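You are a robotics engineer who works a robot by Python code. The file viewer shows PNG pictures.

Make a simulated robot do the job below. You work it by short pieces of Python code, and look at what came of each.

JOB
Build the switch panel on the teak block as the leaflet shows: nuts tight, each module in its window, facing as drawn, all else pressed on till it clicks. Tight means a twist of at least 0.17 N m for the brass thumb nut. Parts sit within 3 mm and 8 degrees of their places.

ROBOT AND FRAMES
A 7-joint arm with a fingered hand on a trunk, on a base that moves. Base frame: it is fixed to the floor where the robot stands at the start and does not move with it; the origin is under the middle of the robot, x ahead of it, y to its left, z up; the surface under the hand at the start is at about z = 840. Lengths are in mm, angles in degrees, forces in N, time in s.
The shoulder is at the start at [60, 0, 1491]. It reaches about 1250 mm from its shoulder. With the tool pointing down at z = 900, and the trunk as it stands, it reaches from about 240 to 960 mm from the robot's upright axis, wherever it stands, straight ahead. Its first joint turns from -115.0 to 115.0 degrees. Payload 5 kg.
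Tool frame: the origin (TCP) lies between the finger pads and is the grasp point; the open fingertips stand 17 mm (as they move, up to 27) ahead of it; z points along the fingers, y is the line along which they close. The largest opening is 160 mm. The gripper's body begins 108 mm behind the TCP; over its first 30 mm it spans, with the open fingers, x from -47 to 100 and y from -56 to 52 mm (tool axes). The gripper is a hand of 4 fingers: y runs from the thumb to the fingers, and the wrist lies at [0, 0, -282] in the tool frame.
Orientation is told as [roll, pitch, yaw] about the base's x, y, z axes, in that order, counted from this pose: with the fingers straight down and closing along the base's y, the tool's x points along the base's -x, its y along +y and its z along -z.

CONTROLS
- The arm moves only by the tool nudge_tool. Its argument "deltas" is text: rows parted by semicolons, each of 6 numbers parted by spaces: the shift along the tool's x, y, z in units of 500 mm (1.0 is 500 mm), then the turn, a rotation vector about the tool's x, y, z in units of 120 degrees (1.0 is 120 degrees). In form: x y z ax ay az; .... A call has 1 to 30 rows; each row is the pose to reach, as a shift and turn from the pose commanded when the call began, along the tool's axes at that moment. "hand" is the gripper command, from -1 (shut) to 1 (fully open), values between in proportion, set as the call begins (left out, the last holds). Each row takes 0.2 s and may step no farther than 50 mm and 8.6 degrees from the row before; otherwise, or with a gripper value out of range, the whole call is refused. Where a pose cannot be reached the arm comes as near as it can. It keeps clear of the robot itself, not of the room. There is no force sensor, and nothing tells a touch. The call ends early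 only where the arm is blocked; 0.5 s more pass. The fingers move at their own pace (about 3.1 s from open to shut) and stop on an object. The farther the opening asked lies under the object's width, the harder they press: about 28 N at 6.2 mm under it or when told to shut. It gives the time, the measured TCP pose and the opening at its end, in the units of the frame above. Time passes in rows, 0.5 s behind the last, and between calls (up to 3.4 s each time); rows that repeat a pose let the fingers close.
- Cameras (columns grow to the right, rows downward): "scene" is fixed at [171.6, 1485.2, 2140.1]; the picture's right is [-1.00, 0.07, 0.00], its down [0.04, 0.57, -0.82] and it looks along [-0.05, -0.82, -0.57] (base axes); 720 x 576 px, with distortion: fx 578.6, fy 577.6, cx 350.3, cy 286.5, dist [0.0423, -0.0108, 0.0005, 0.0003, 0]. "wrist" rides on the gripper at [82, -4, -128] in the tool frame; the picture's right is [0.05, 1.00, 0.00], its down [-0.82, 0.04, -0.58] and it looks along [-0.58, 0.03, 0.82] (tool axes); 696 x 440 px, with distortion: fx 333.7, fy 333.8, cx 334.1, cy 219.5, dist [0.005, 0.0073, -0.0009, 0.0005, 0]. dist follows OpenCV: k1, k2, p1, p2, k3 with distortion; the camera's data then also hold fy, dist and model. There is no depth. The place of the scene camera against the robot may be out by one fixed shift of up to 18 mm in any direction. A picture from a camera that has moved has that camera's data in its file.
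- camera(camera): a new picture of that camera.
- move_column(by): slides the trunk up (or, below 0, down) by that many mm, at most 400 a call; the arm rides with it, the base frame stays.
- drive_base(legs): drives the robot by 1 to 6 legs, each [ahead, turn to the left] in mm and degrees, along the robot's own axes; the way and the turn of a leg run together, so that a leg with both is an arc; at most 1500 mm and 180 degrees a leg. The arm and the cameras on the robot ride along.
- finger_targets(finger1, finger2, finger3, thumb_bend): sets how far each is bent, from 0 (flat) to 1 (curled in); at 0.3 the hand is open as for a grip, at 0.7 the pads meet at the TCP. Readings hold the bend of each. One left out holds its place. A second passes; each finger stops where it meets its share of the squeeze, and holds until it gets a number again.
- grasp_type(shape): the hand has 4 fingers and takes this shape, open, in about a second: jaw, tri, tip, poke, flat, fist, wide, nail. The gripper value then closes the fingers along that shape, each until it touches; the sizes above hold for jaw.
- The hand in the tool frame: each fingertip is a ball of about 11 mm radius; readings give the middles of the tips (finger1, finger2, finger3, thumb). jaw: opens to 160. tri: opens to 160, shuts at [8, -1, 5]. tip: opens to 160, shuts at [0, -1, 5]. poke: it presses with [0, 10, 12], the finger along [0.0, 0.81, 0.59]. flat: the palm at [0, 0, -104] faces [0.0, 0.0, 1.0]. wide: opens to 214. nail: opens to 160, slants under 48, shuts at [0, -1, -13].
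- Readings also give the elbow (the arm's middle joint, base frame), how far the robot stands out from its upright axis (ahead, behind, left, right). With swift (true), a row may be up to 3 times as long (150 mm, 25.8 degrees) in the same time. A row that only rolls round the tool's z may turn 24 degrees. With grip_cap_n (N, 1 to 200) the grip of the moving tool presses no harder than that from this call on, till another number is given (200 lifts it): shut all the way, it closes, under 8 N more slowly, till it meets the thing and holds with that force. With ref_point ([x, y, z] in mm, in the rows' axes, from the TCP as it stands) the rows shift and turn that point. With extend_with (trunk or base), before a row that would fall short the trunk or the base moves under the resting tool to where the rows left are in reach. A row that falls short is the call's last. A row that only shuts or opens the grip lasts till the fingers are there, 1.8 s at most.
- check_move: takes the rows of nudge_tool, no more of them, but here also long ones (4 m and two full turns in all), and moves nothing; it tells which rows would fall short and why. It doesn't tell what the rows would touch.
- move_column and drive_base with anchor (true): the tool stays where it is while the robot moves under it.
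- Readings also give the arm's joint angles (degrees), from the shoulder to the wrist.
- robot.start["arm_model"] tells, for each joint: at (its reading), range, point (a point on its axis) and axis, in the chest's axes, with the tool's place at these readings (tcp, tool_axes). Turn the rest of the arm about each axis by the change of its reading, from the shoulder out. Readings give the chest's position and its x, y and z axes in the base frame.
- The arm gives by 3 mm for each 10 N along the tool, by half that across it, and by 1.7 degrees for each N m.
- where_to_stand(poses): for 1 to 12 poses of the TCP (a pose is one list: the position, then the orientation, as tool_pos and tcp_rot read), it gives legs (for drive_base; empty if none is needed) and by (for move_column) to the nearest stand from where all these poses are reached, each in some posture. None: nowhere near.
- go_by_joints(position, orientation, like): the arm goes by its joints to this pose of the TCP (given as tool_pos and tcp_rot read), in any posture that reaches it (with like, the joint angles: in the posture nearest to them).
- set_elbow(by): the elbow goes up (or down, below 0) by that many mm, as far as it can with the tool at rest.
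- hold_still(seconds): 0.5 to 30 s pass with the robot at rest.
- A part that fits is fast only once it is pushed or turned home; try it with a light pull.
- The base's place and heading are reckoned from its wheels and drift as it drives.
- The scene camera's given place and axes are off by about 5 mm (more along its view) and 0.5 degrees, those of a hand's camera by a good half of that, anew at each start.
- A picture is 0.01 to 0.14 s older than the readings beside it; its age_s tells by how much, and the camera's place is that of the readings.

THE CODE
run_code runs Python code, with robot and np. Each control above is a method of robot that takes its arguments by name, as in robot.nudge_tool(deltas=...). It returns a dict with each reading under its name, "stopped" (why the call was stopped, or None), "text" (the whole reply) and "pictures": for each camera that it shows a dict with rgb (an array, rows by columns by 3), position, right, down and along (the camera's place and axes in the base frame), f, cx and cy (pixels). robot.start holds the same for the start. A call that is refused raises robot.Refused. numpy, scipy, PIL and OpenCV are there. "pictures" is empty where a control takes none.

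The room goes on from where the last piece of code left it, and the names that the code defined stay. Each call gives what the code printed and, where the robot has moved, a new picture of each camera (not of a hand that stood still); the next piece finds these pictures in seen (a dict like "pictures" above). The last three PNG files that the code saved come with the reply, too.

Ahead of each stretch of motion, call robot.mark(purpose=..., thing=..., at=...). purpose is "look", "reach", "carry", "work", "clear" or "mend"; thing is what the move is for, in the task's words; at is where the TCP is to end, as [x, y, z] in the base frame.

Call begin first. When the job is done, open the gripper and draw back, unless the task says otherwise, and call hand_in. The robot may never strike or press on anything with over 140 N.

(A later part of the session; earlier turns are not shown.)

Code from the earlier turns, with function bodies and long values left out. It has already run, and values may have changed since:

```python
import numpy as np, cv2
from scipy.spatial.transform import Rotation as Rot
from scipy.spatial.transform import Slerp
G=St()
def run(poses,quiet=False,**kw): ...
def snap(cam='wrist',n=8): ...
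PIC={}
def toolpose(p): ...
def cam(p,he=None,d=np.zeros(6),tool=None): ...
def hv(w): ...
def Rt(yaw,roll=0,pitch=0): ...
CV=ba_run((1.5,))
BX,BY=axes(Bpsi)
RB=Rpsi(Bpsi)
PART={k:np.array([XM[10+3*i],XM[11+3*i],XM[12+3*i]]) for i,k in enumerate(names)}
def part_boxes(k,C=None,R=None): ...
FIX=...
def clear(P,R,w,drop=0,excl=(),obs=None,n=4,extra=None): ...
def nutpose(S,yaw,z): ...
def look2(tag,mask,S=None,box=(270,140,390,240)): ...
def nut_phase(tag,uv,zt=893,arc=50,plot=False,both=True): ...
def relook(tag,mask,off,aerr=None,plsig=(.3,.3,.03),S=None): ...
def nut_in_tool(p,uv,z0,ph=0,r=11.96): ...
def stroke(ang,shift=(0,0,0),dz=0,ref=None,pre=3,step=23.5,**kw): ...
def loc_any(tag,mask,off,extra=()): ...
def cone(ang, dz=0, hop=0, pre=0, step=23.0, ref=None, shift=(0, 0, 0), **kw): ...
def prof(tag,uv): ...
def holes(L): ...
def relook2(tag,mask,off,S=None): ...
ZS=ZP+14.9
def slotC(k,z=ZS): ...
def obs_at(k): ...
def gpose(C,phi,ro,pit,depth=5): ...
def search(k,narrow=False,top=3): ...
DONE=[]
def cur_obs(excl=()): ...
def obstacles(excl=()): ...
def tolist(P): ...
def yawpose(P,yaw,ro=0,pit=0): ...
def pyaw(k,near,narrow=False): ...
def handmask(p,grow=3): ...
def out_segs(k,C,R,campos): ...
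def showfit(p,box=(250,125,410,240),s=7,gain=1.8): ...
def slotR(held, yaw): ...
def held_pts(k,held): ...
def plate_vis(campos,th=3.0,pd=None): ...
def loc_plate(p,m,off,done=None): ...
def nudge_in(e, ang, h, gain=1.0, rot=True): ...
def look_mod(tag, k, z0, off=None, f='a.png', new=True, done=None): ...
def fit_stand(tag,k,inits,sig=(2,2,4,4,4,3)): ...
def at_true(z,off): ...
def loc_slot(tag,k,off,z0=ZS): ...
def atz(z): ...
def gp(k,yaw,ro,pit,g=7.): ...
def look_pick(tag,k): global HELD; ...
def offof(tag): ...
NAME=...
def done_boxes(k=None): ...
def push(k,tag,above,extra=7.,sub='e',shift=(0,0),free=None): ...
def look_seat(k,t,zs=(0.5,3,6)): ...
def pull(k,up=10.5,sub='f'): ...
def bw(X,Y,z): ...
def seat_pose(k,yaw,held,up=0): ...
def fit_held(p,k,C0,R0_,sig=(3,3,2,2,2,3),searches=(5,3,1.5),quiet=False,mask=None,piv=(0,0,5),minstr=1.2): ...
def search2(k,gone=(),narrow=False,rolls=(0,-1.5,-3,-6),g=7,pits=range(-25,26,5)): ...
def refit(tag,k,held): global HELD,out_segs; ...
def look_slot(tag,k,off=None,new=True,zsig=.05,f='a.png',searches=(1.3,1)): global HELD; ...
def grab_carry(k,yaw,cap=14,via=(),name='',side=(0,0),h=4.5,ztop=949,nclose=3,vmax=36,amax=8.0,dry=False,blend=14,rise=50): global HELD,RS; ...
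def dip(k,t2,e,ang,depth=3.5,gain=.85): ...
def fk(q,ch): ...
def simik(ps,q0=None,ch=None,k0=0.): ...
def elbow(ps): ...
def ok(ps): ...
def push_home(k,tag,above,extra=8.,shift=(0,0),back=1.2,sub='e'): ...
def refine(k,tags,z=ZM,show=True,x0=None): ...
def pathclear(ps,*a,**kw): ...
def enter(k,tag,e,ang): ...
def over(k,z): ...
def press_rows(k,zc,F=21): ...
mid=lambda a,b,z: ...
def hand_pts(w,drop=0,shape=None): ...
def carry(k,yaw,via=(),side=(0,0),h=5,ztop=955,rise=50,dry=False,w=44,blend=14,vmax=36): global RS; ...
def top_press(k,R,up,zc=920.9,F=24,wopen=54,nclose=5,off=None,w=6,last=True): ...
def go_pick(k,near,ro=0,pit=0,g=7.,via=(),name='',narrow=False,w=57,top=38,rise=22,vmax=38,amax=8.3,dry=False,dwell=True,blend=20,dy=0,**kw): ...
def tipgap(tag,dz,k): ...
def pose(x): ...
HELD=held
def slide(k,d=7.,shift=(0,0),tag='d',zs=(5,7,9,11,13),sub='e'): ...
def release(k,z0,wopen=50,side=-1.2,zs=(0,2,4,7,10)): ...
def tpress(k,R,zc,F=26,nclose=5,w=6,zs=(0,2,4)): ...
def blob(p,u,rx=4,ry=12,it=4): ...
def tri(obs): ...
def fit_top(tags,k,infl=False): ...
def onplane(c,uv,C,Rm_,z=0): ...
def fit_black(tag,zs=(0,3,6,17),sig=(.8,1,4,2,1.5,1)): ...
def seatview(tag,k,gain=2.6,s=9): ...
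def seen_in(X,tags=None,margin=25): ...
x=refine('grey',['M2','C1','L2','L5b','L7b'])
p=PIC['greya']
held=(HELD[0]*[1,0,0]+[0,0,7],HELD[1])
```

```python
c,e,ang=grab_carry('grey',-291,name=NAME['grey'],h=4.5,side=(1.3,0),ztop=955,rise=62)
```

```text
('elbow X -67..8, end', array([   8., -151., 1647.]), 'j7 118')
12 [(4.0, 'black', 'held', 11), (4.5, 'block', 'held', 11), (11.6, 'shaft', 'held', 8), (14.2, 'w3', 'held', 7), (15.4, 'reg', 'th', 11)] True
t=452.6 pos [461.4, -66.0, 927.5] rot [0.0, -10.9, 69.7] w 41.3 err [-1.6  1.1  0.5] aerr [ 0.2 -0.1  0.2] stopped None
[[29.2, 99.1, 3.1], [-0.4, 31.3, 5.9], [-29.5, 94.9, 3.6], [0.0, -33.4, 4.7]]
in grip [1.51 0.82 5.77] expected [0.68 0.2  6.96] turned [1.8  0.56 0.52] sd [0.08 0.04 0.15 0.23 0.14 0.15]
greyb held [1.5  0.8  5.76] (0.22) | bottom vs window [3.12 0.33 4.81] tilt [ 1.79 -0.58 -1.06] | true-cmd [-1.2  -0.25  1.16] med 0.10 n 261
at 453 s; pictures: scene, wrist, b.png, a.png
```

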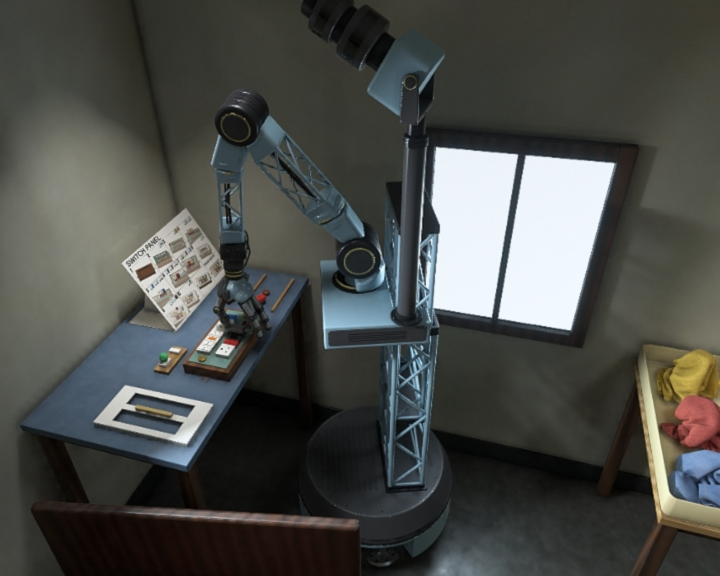

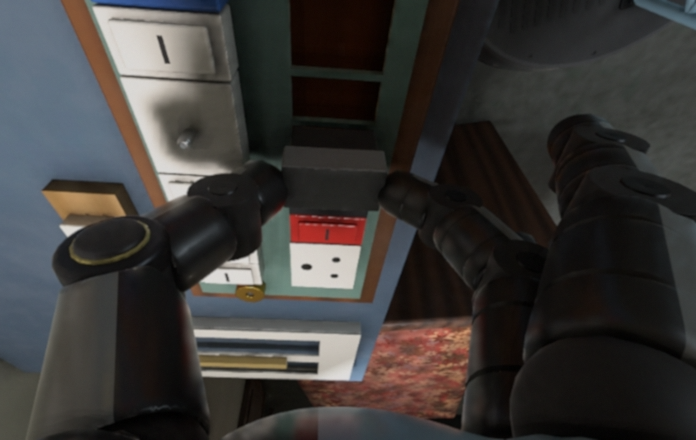

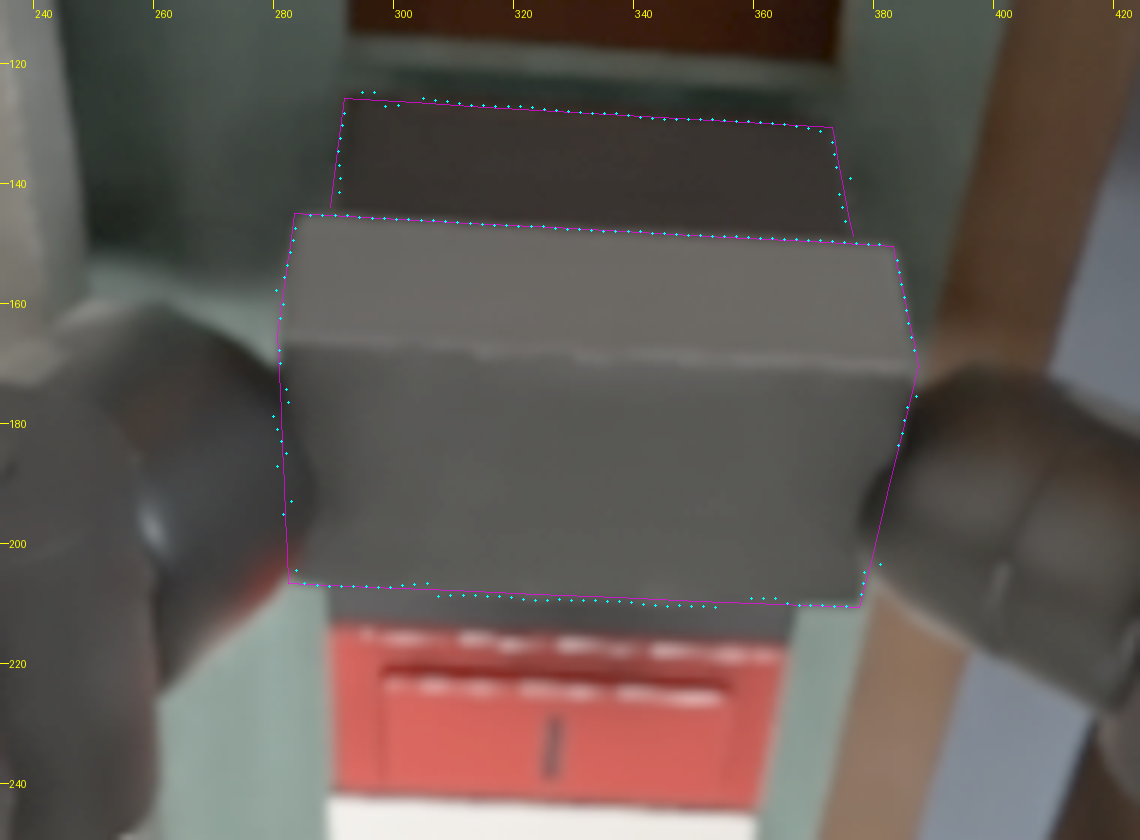

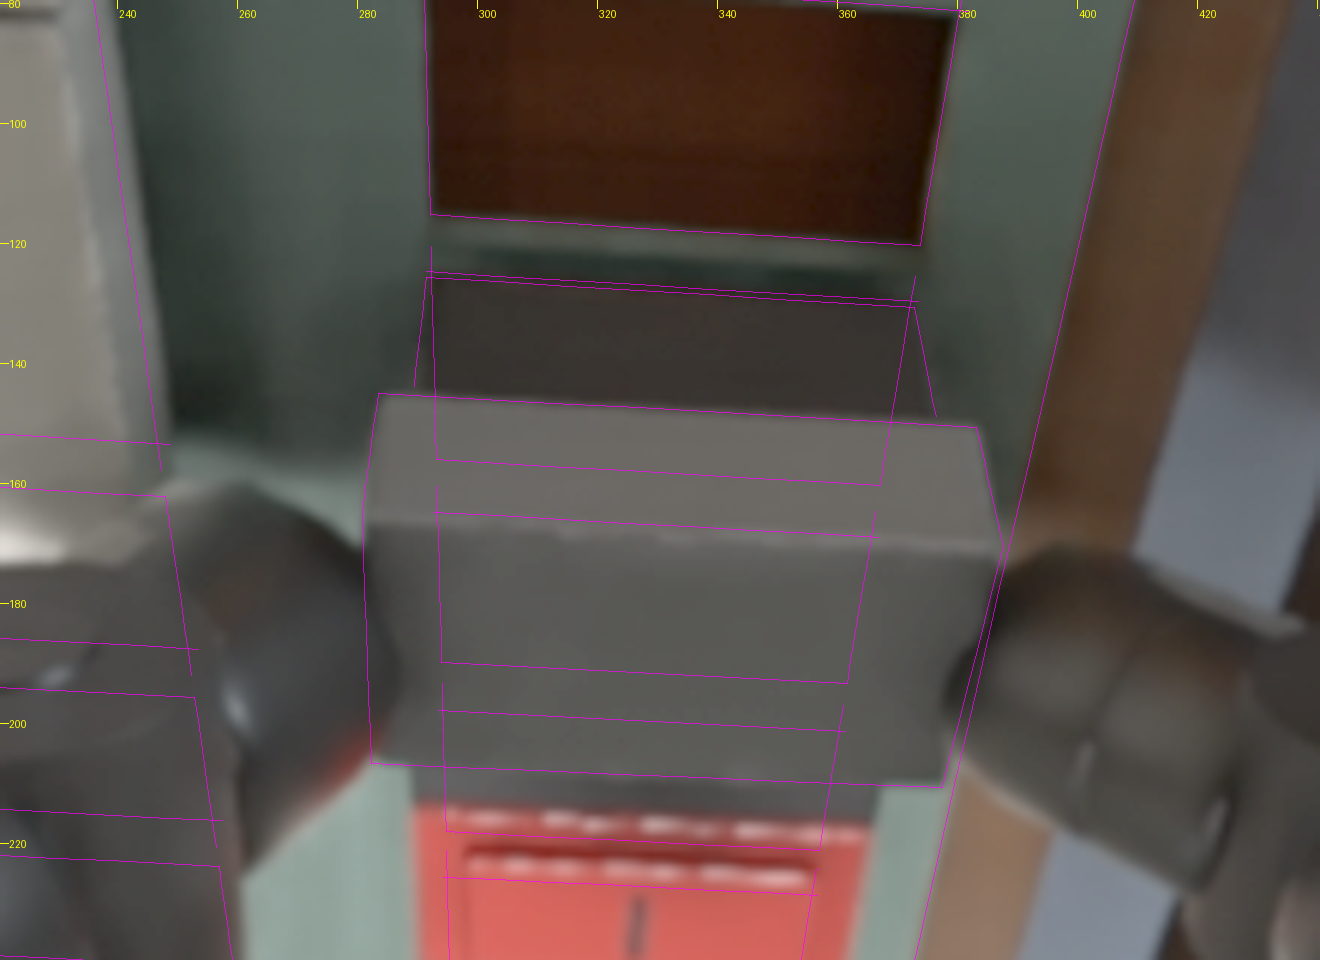

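```python
p=PIC['greyb']
h=fit_held(p,'grey',*G.exp,sig=(1,1,.08,.1,1.0,1),searches=(3,2,1.3),quiet=True,mask=handmask(p,1)); print(h[0],Rot.from_matrix(h[1]@G.exp[1].T).as_rotvec(degrees=True))
HELD=(h[0].copy(),h[1].copy())
c,e,ang=look_slot('greyb','grey',new=False)
```

```text
[1.02 0.81 6.81] [ 0.06  0.91 -0.29]
greyb held [1.03 0.85 6.77] (0.24) | bottom vs window [ 2.61 -0.17  3.89] tilt [ 1.07 -0.81 -0.4 ] | true-cmd [-1.2  -0.25  1.16] med 0.10 n 261
at 453 s; pictures: a.png
```

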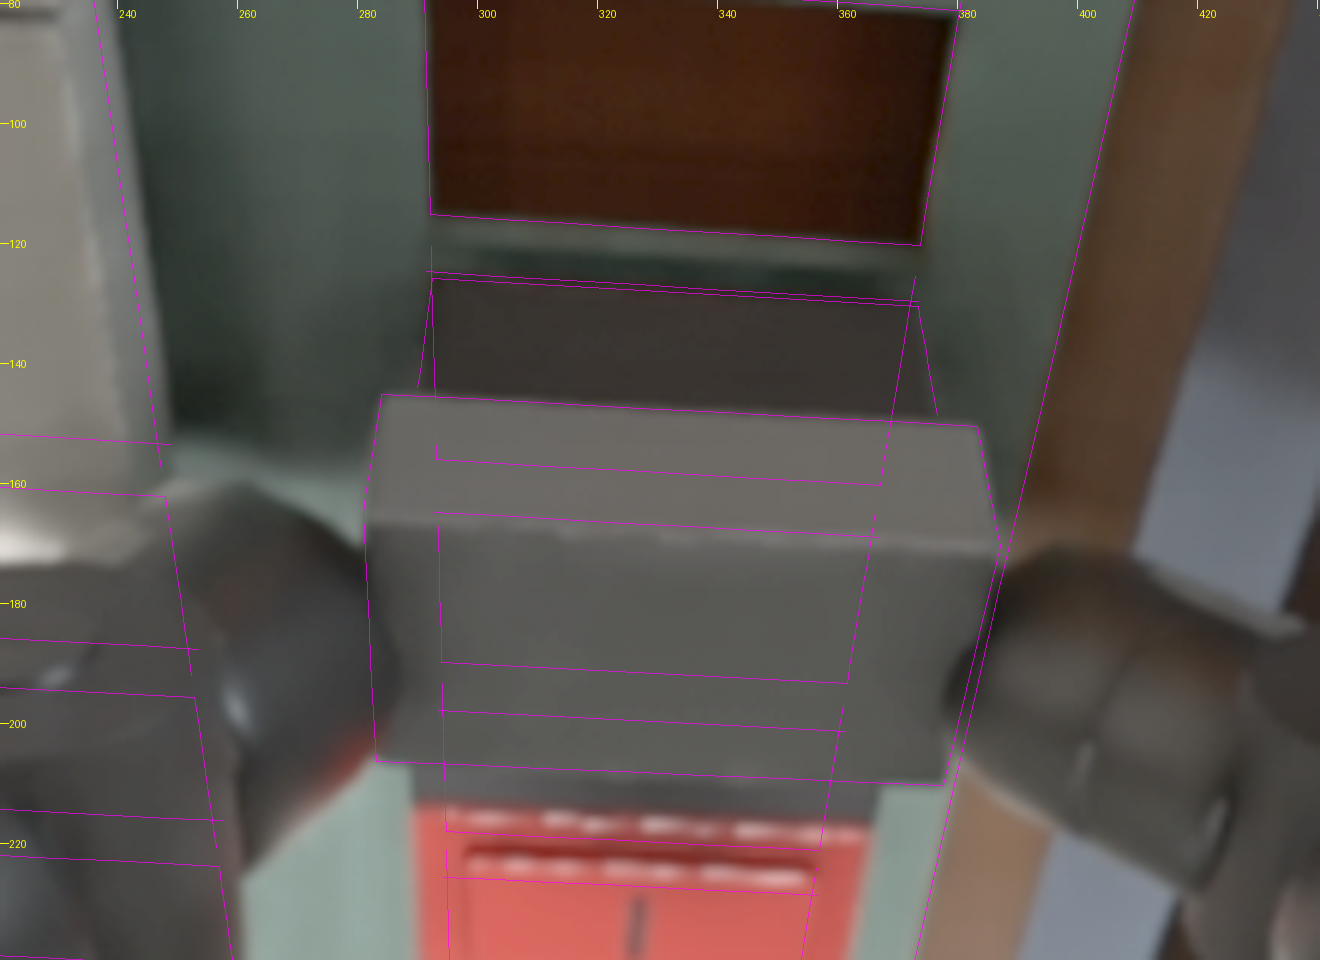

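```python
x=enter('grey','greyb',e,ang); print(x)
```

```text
greyc held [1.08 0.83 6.73] (0.26) | bottom vs window [-0.04  0.77  2.33] tilt [ 0.62 -0.27  0.03] | true-cmd [-0.35  0.07  1.65] med 0.09 n 264
greyd true [463.18 -65.72 922.12] true-cmd [-0.37 -0.22  3.07] med 0.17
bottom if unshifted [ 0.42  0.62 -2.08]
greyd grey offset [ 1.55 -0.12] above seat 19.24 tilt [ 1.79  4.04 -0.46] sd [0.15 0.06 0.21 0.47 1.2  0.33]
give [0.27 0.07 1.42]
[  1.55  -0.12 916.64   1.79   4.04  -0.46]
at 454 s; pictures: scene, wrist, a.png
```

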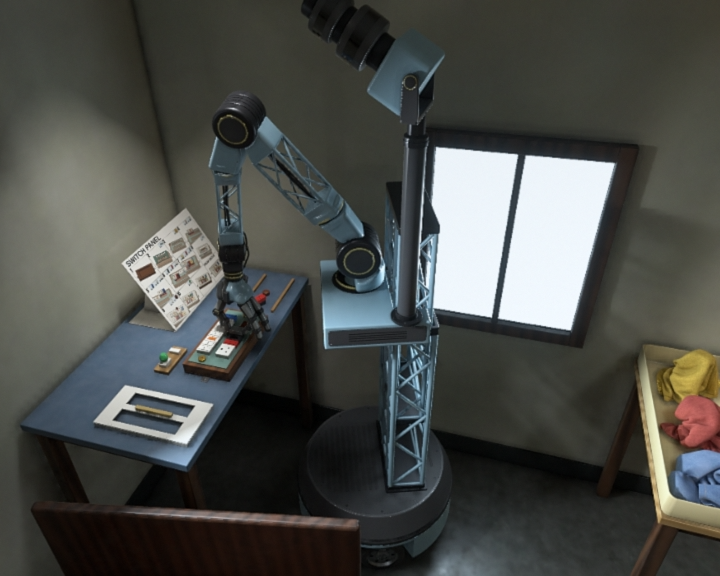

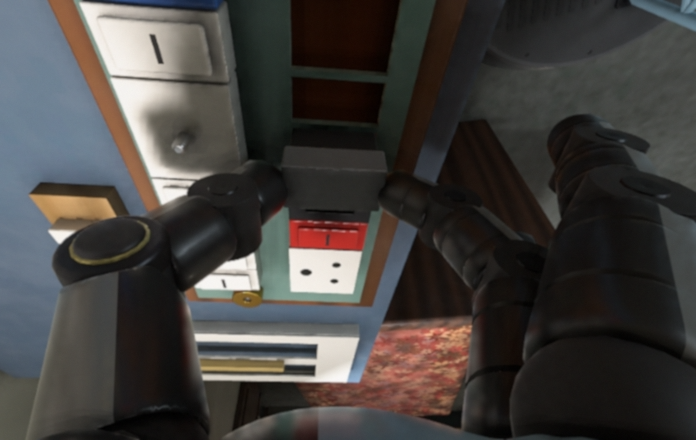

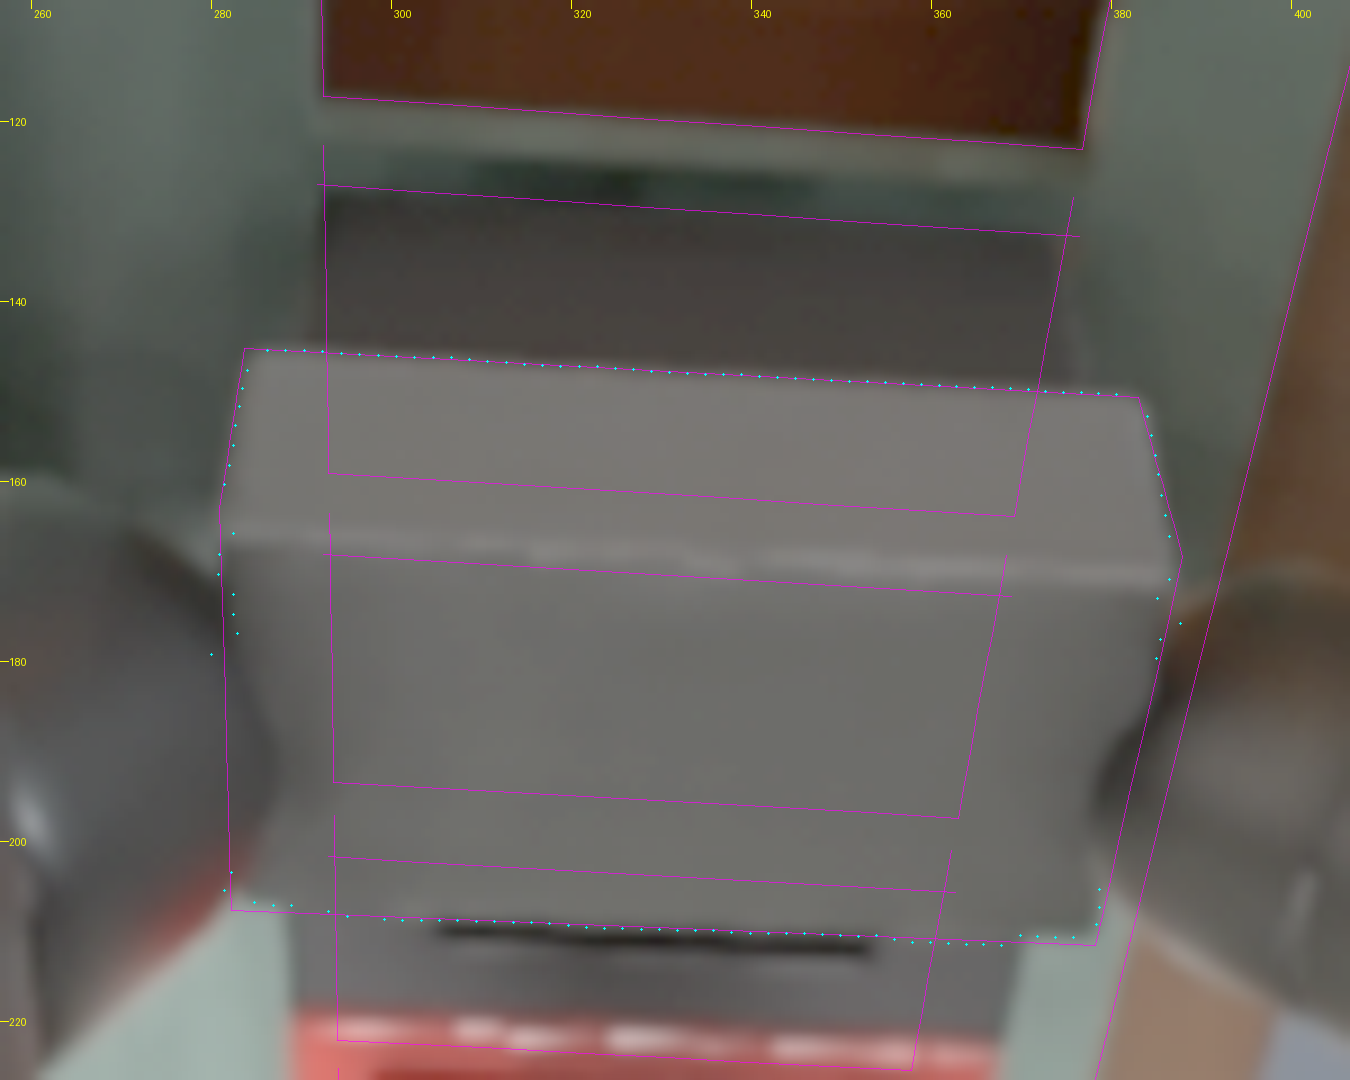

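```python
print(tipgap('greyd',14,'grey'))
G.free=offof('greyc')[2]+.3
slide('grey',14.5,shift=(0,-0.3),tag=None,zs=(2,4,6))
print(tipgap('greye',0,'grey')); c=CV['greye']; Pt,Rl=c['T']; print('top if unshifted',RB.T@(Pt+Rl@HELD[0]-slotC('grey',ZS)))
```

```text
[(np.float64(75.6), 'black'), (np.float64(4.6), 'black'), (np.float64(61.9), 'black'), (np.float64(-0.7), 'reg')]
t=455.1 pos [462.7, -65.6, 907.3] rot [0.9, -11.2, 70.0] w 41.6 err [-0.6 -0.2  2.8] aerr [0.1 0.2 0.2] stopped None
[[29.2, 99.1, 3.1], [-0.4, 31.3, 5.9], [-29.5, 94.9, 3.6], [-0.3, -32.4, 3.6]]
greye true [463.21 -65.49 908.78] true-cmd [-0.07 -0.09  4.23] med 0.10
force about 8 N
greye grey offset [ 1.03 -0.32] above seat 6.63 tilt [ 1.41  2.48 -0.55] sd [0.11 0.05 0.17 0.37 0.69 0.27]
[(np.float64(75.6), 'black'), (np.float64(4.7), 'black'), (np.float64(62.2), 'black'), (np.float64(1.1), 'reg')]
top if unshifted [-0.13 -0.22  4.57]
at 455 s; pictures: scene, wrist, a.png
```

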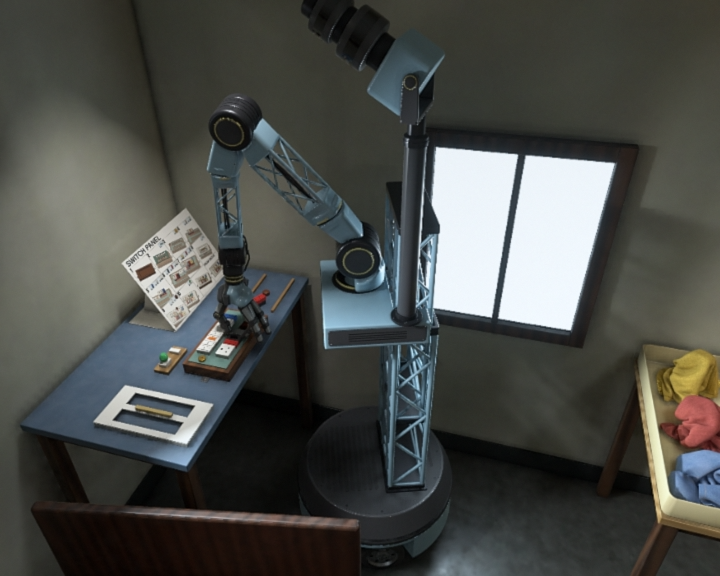

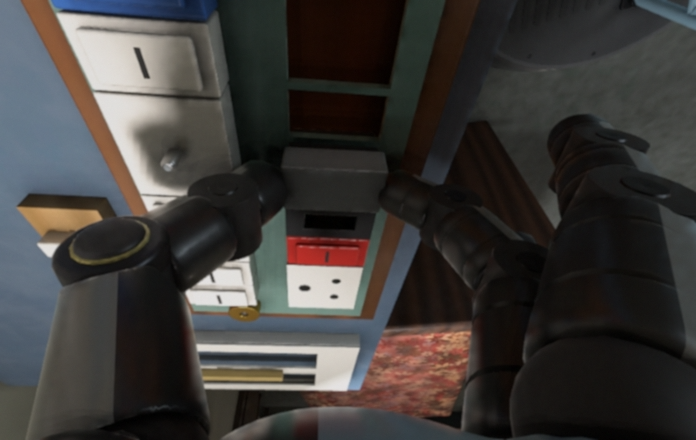

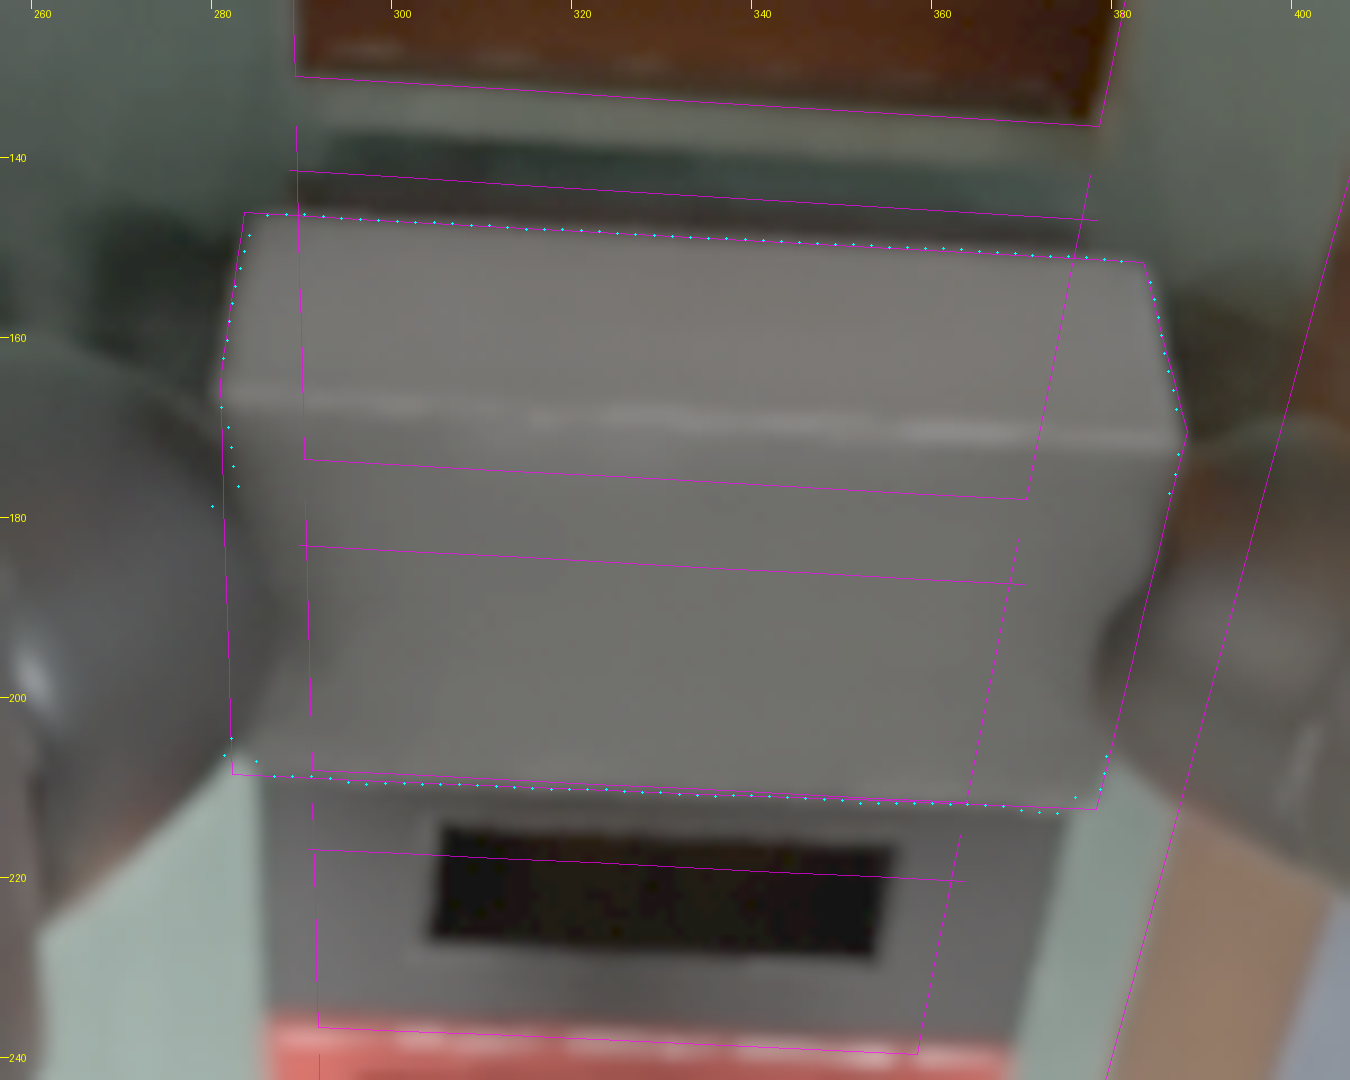

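```python
def tpress(k,R,zc,F=28,nclose=5,w=6,zs=(0,2,4),dy=-4.5):
    off=offof(k+'r'); at=lambda z:slotC(k,z)-off+R@[0,-.5,0]*[1,1,0]+dy*BY*np.sign(-R[:,1]@BY); Pr=G.P.copy(); z0=Pr[2]+off[2]
    Sl=Slerp([0,1],Rot.from_matrix([G.R,R])); ps=[(Pr+(at(z0)-Pr)*f,Sl(f).as_matrix()) for f in np.minimum(np.arange(1,nclose+1)/(nclose-1),1)]
    z1=zc-F*.33; n=int(np.ceil((z0-z1)/6)); ps+=[(at(z),R) for z in np.linspace(z0,z1,n+1)[1:]]+[(at(z1-.3),R)]
    robot.mark(purpose='work',thing=NAME[k],at=tolist(at(zc)))
    r=run(ps,hand=hv(w)); print(r['fingertips']); G.free=off[2]
    t=k+'t'; PIC[t]=snap('wrist',16); loc_slot(t,k,np.array(r['tool_pos'])-G.P+[-.5,-.3,.4]); print('force about %.0f N'%((offof(t)[2]-G.free)/.3))
    x=fit_stand(t,k,[[0,0,ZS+z,0,0,0] for z in zs],sig=(.6,1,4,2,1,1)); seatview(t,k,1.8).save('b.png'); return x
x=release('grey',928,wopen=49,side=-1.5)
```

```text
greyr true [462.03 -65.34 928.55] true-cmd [ 0.15 -0.48  2.45] med 0.09
greyr grey offset [ 0.73 -0.56] above seat 6.46 tilt [0.61 1.01 0.13] sd [0.14 0.04 0.17 0.44 0.79 0.28]
at 456 s; pictures: scene, wrist, a.png
```

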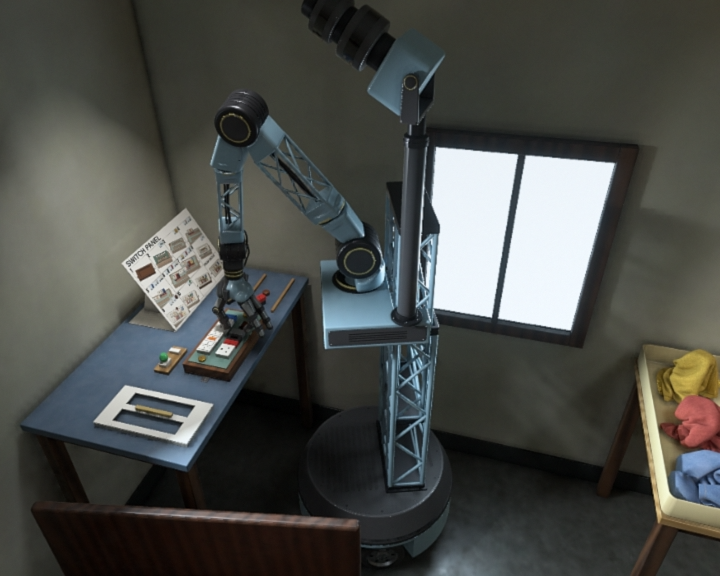

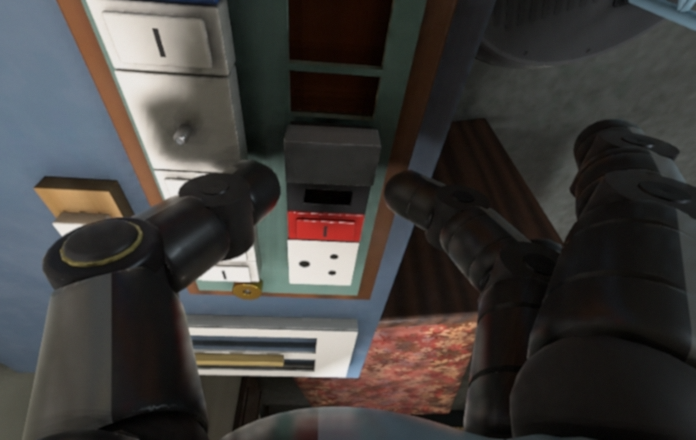

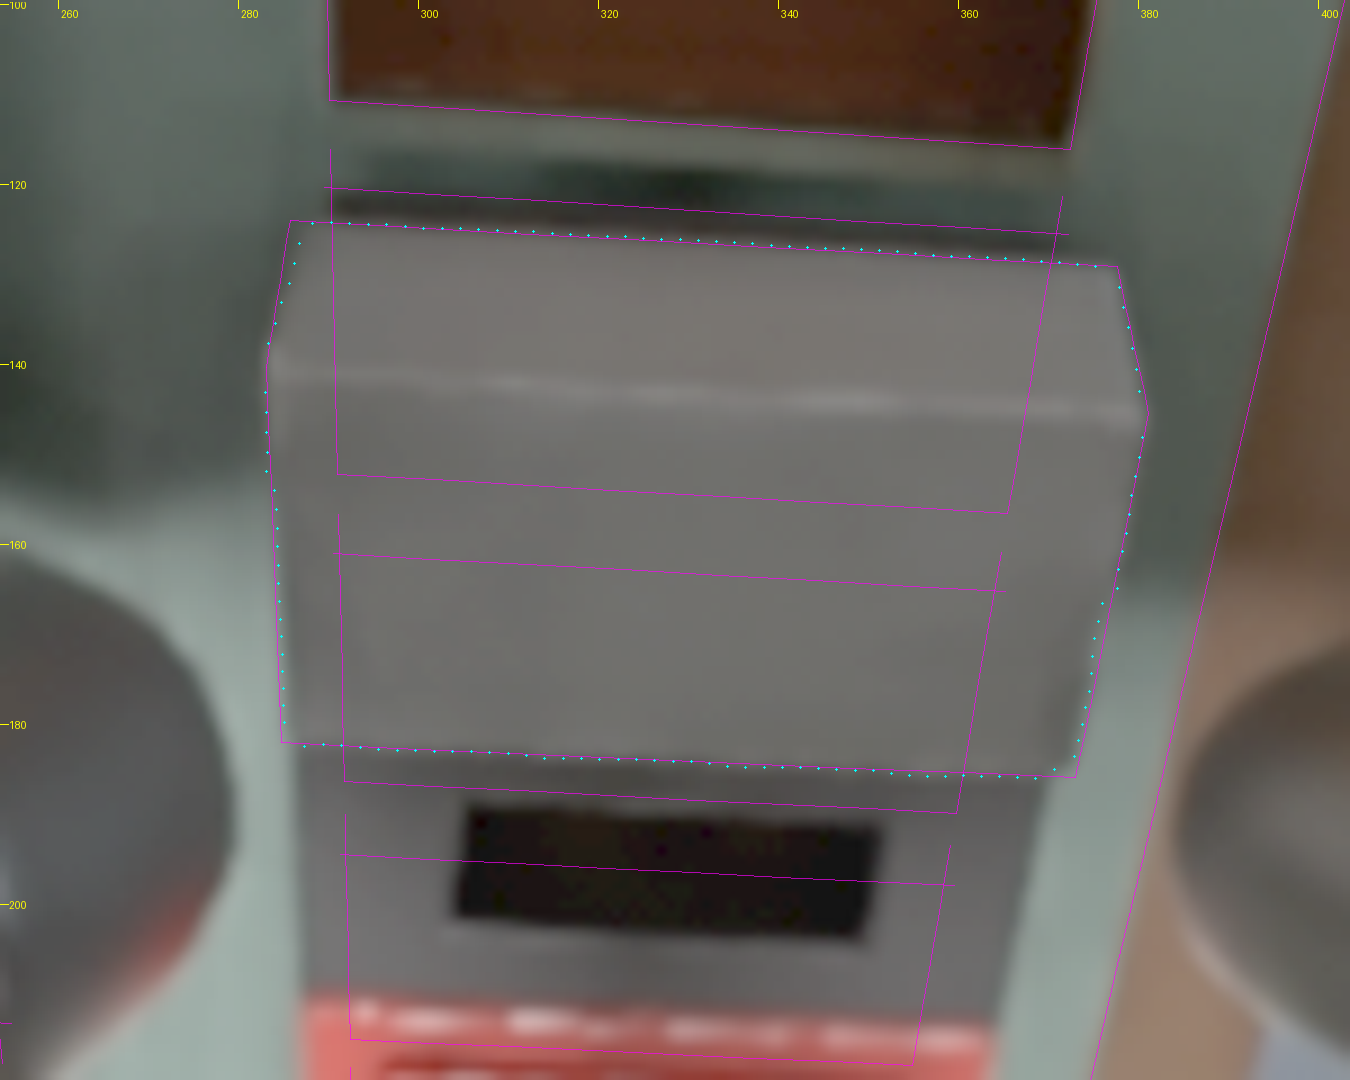

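```python
x=tpress('grey',Rt(-291),917.5,F=28)
```

```text
t=458.8 pos [461.0, -62.2, 915.9] rot [-0.8, -0.1, 68.9] w 8.4 err [ 2.3  1.  10.4] aerr [-0.2 -0.8 -0.1] stopped None
[[29.6, 105.5, 0.2], [0.3, 6.2, 2.8], [-30.1, 106.3, -1.8], [0.4, -11.8, 2.0]]
greyt true [460.6  -63.78 915.49] true-cmd [ 1.9  -0.55  9.98] med 0.13
force about 25 N
greyt grey offset [-0.   -0.64] above seat 0.56 tilt [ 0.67 -0.8  -0.43] sd [0.21 0.05 0.29 0.89 0.89 0.38]
at 459 s; pictures: scene, wrist, a.png, b.png
```

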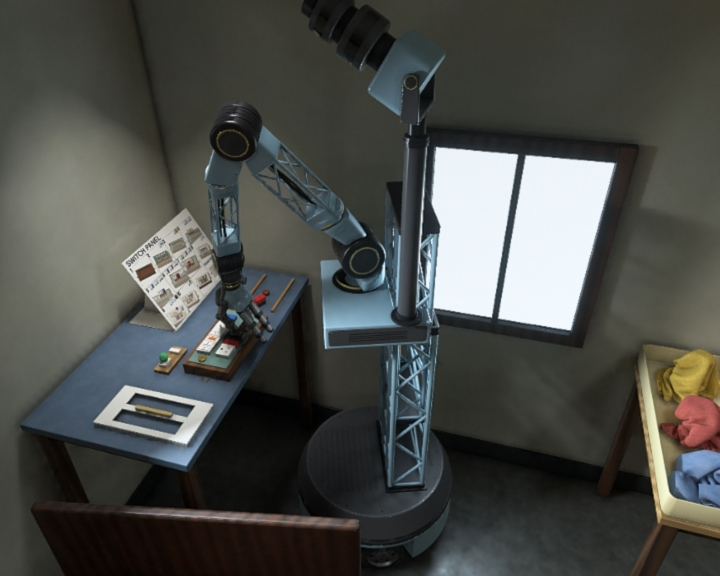

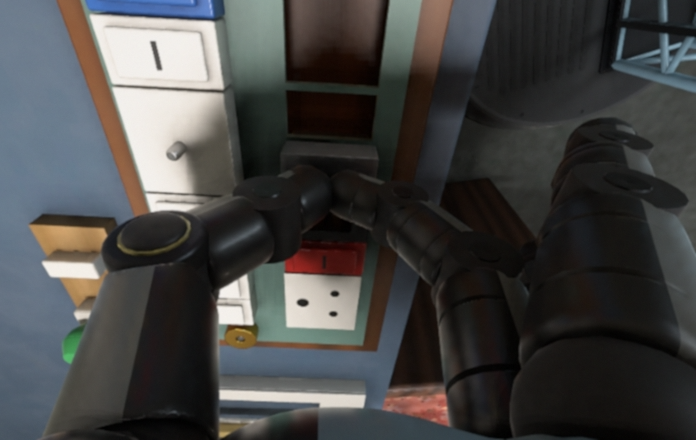

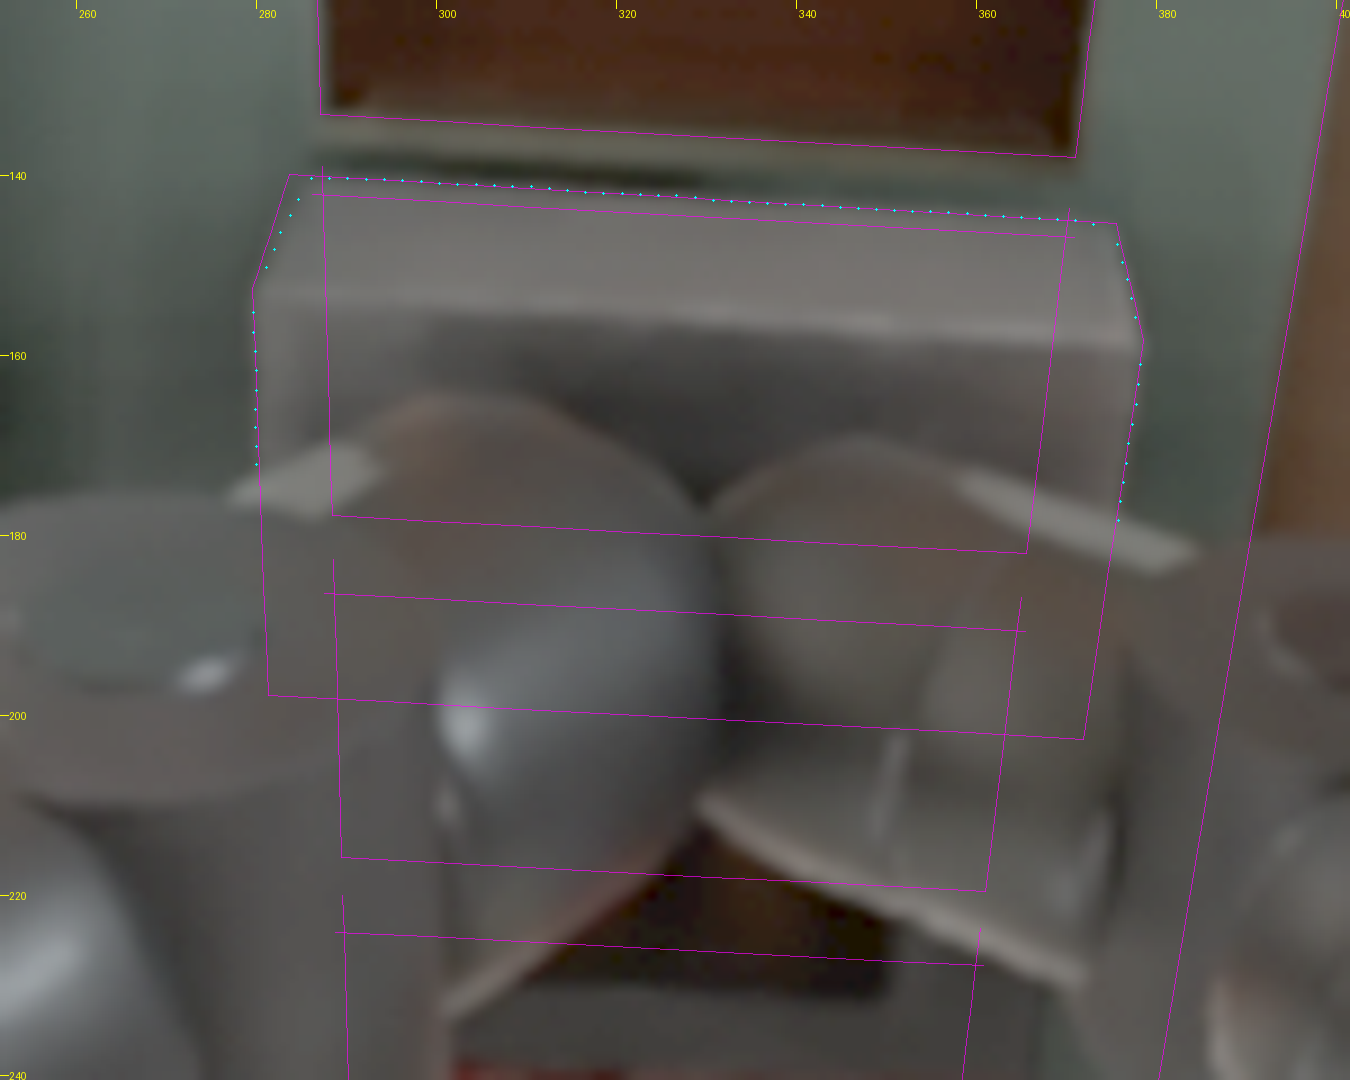

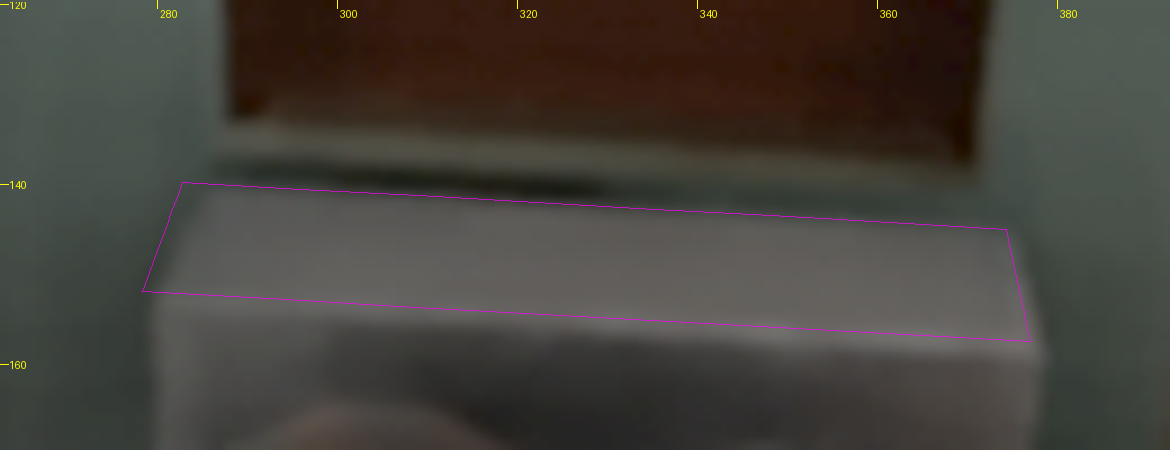

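```python
DONE.append('grey'); G.off=np.array([-0.8,-0.2,1.6])
go_pick('red2',-226,0,0,rise=48,top=52,dwell=False,dry=True)
print(FIX.keys())
```

```text
('elbow X -70..173, end', array([ 173.,  -98., 1607.]), 'j7 65')
yaw -226.20290545705865 12 [(4.8, 'red2', 'f2', 11), (12.8, 'knob', 'f2', 11), (24.3, 'table', 'f2', 11), (27.6, 'battens', 'th', 11), (27.8, 'blue', 'th', 5)] True
dict_keys(['table', 'block', 'leaflet', 'wall', 'wallR', 'cover', 'board', 'lamp', 'fuse', 'battens', 'knob', 'nuts', 'shaft'])
at 459 s; pictures: scene, wrist
```

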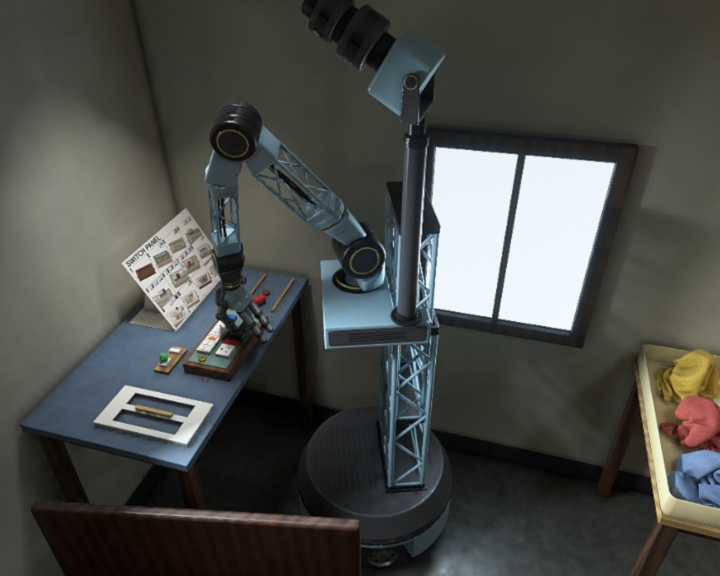

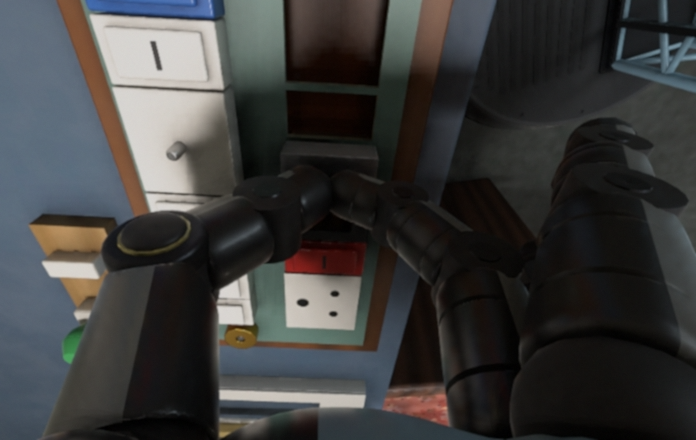

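```python
go_pick('red2',-226,0,0,rise=48,top=52,dwell=False,w=58)
```

```text
('elbow X -70..173, end', array([ 173.,  -98., 1607.]), 'j7 65')
yaw -226.20290545705865 12 [(5.3, 'red2', 'f2', 11), (12.6, 'knob', 'f2', 11), (24.3, 'table', 'f2', 11), (27.4, 'battens', 'th', 11), (27.7, 'blue', 'th', 5)] True
t=461.7 pos [405.0, -298.8, 882.4] rot [0.1, 0.1, 133.9] w 56.8 err [-0.6  0.7  2.8] aerr [-0.1  0.   0.1] stopped None
red2 in tool [-0.59 -0.42  9.81] err [-0.89 -0.12  2.81] dyaw -0.0 med 0.10 | top vs pinch (world) [-0.53  0.73 -4.81]
at 462 s; pictures: scene, wrist, a.png
```

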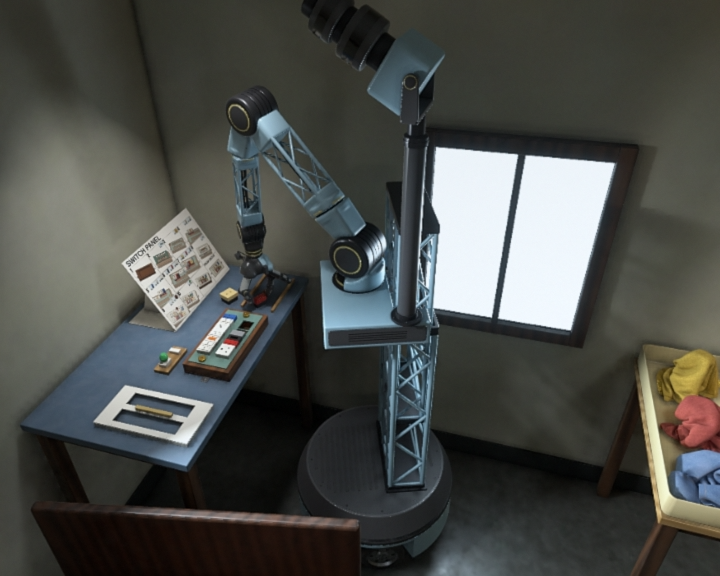

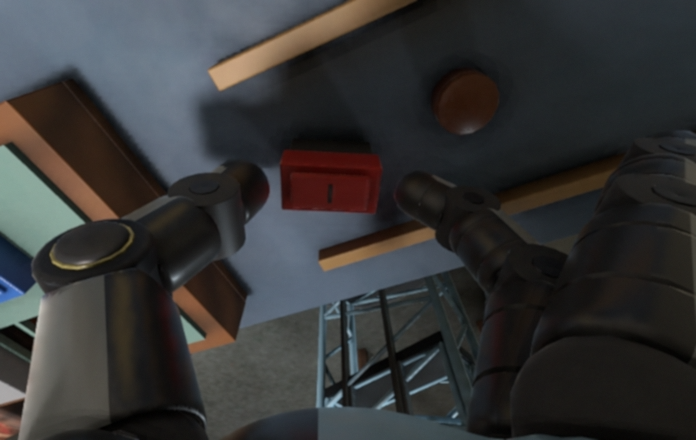

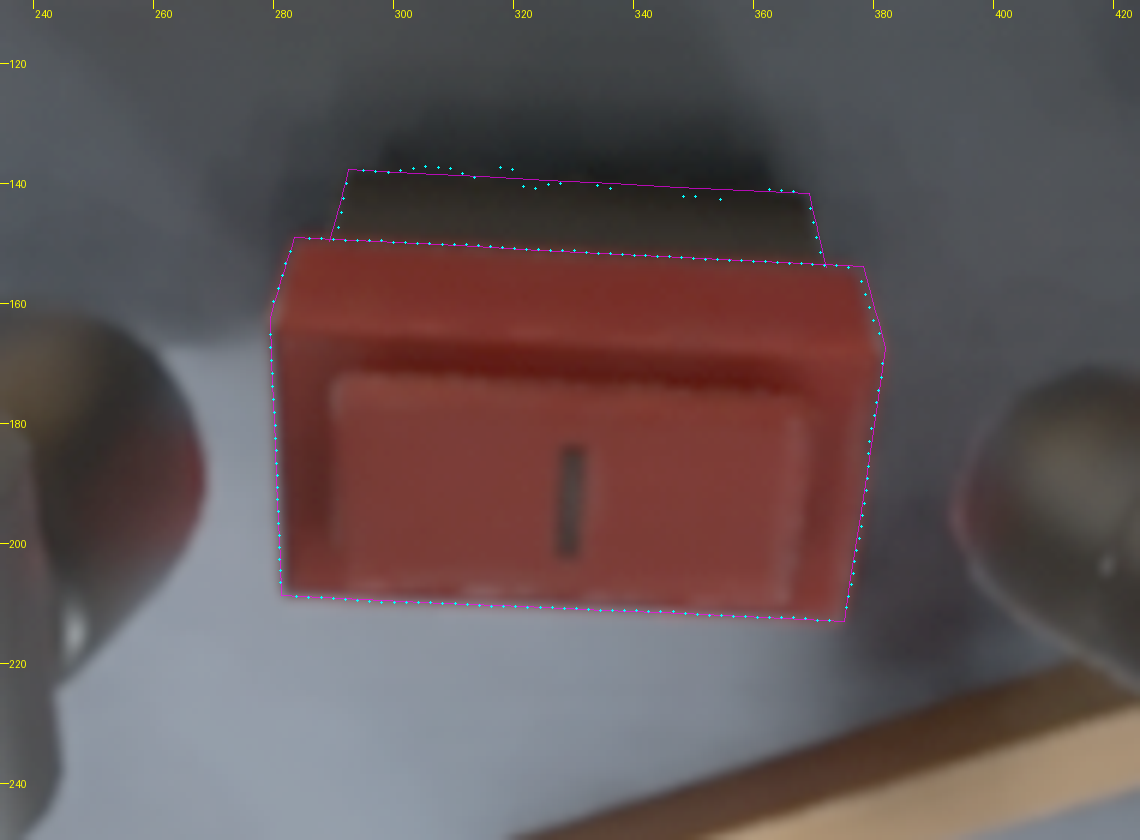

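```python
p=PIC['red2a']; CV['red2a']=cam(p,None,np.r_[p['cmd'][0]-toolpose(p)[0]+G.off-G.R@G.err*[1,1,.6],0,0,0])
G.cen[2]+=0.6; HELD[0][2]-=0.6; HELD[0][0]+=0.3
G.off=np.array([-0.8,-0.2,1.8])
grab_carry('red2',-291,name=NAME['red2'],h=4.5,side=(1.3,0),ztop=953,rise=58,dry=True)
```

```text
('elbow X -56..166, end', array([ -51., -170., 1641.]), 'j7 135')
12 [(4.0, 'grey', 'held', 11), (4.5, 'block', 'held', 11), (15.4, 'reg', 'th', 11), (18.0, 'w4', 'th', 11), (19.8, 'nuts', 'held', 7)] True
at seat [(-3.4, 'reg', 'th'), (2.8, 'block', 'th'), (3.8, 'grey', 'f2'), (3.8, 'w4', 'th')]
at 462 s; pictures: scene, wrist
```

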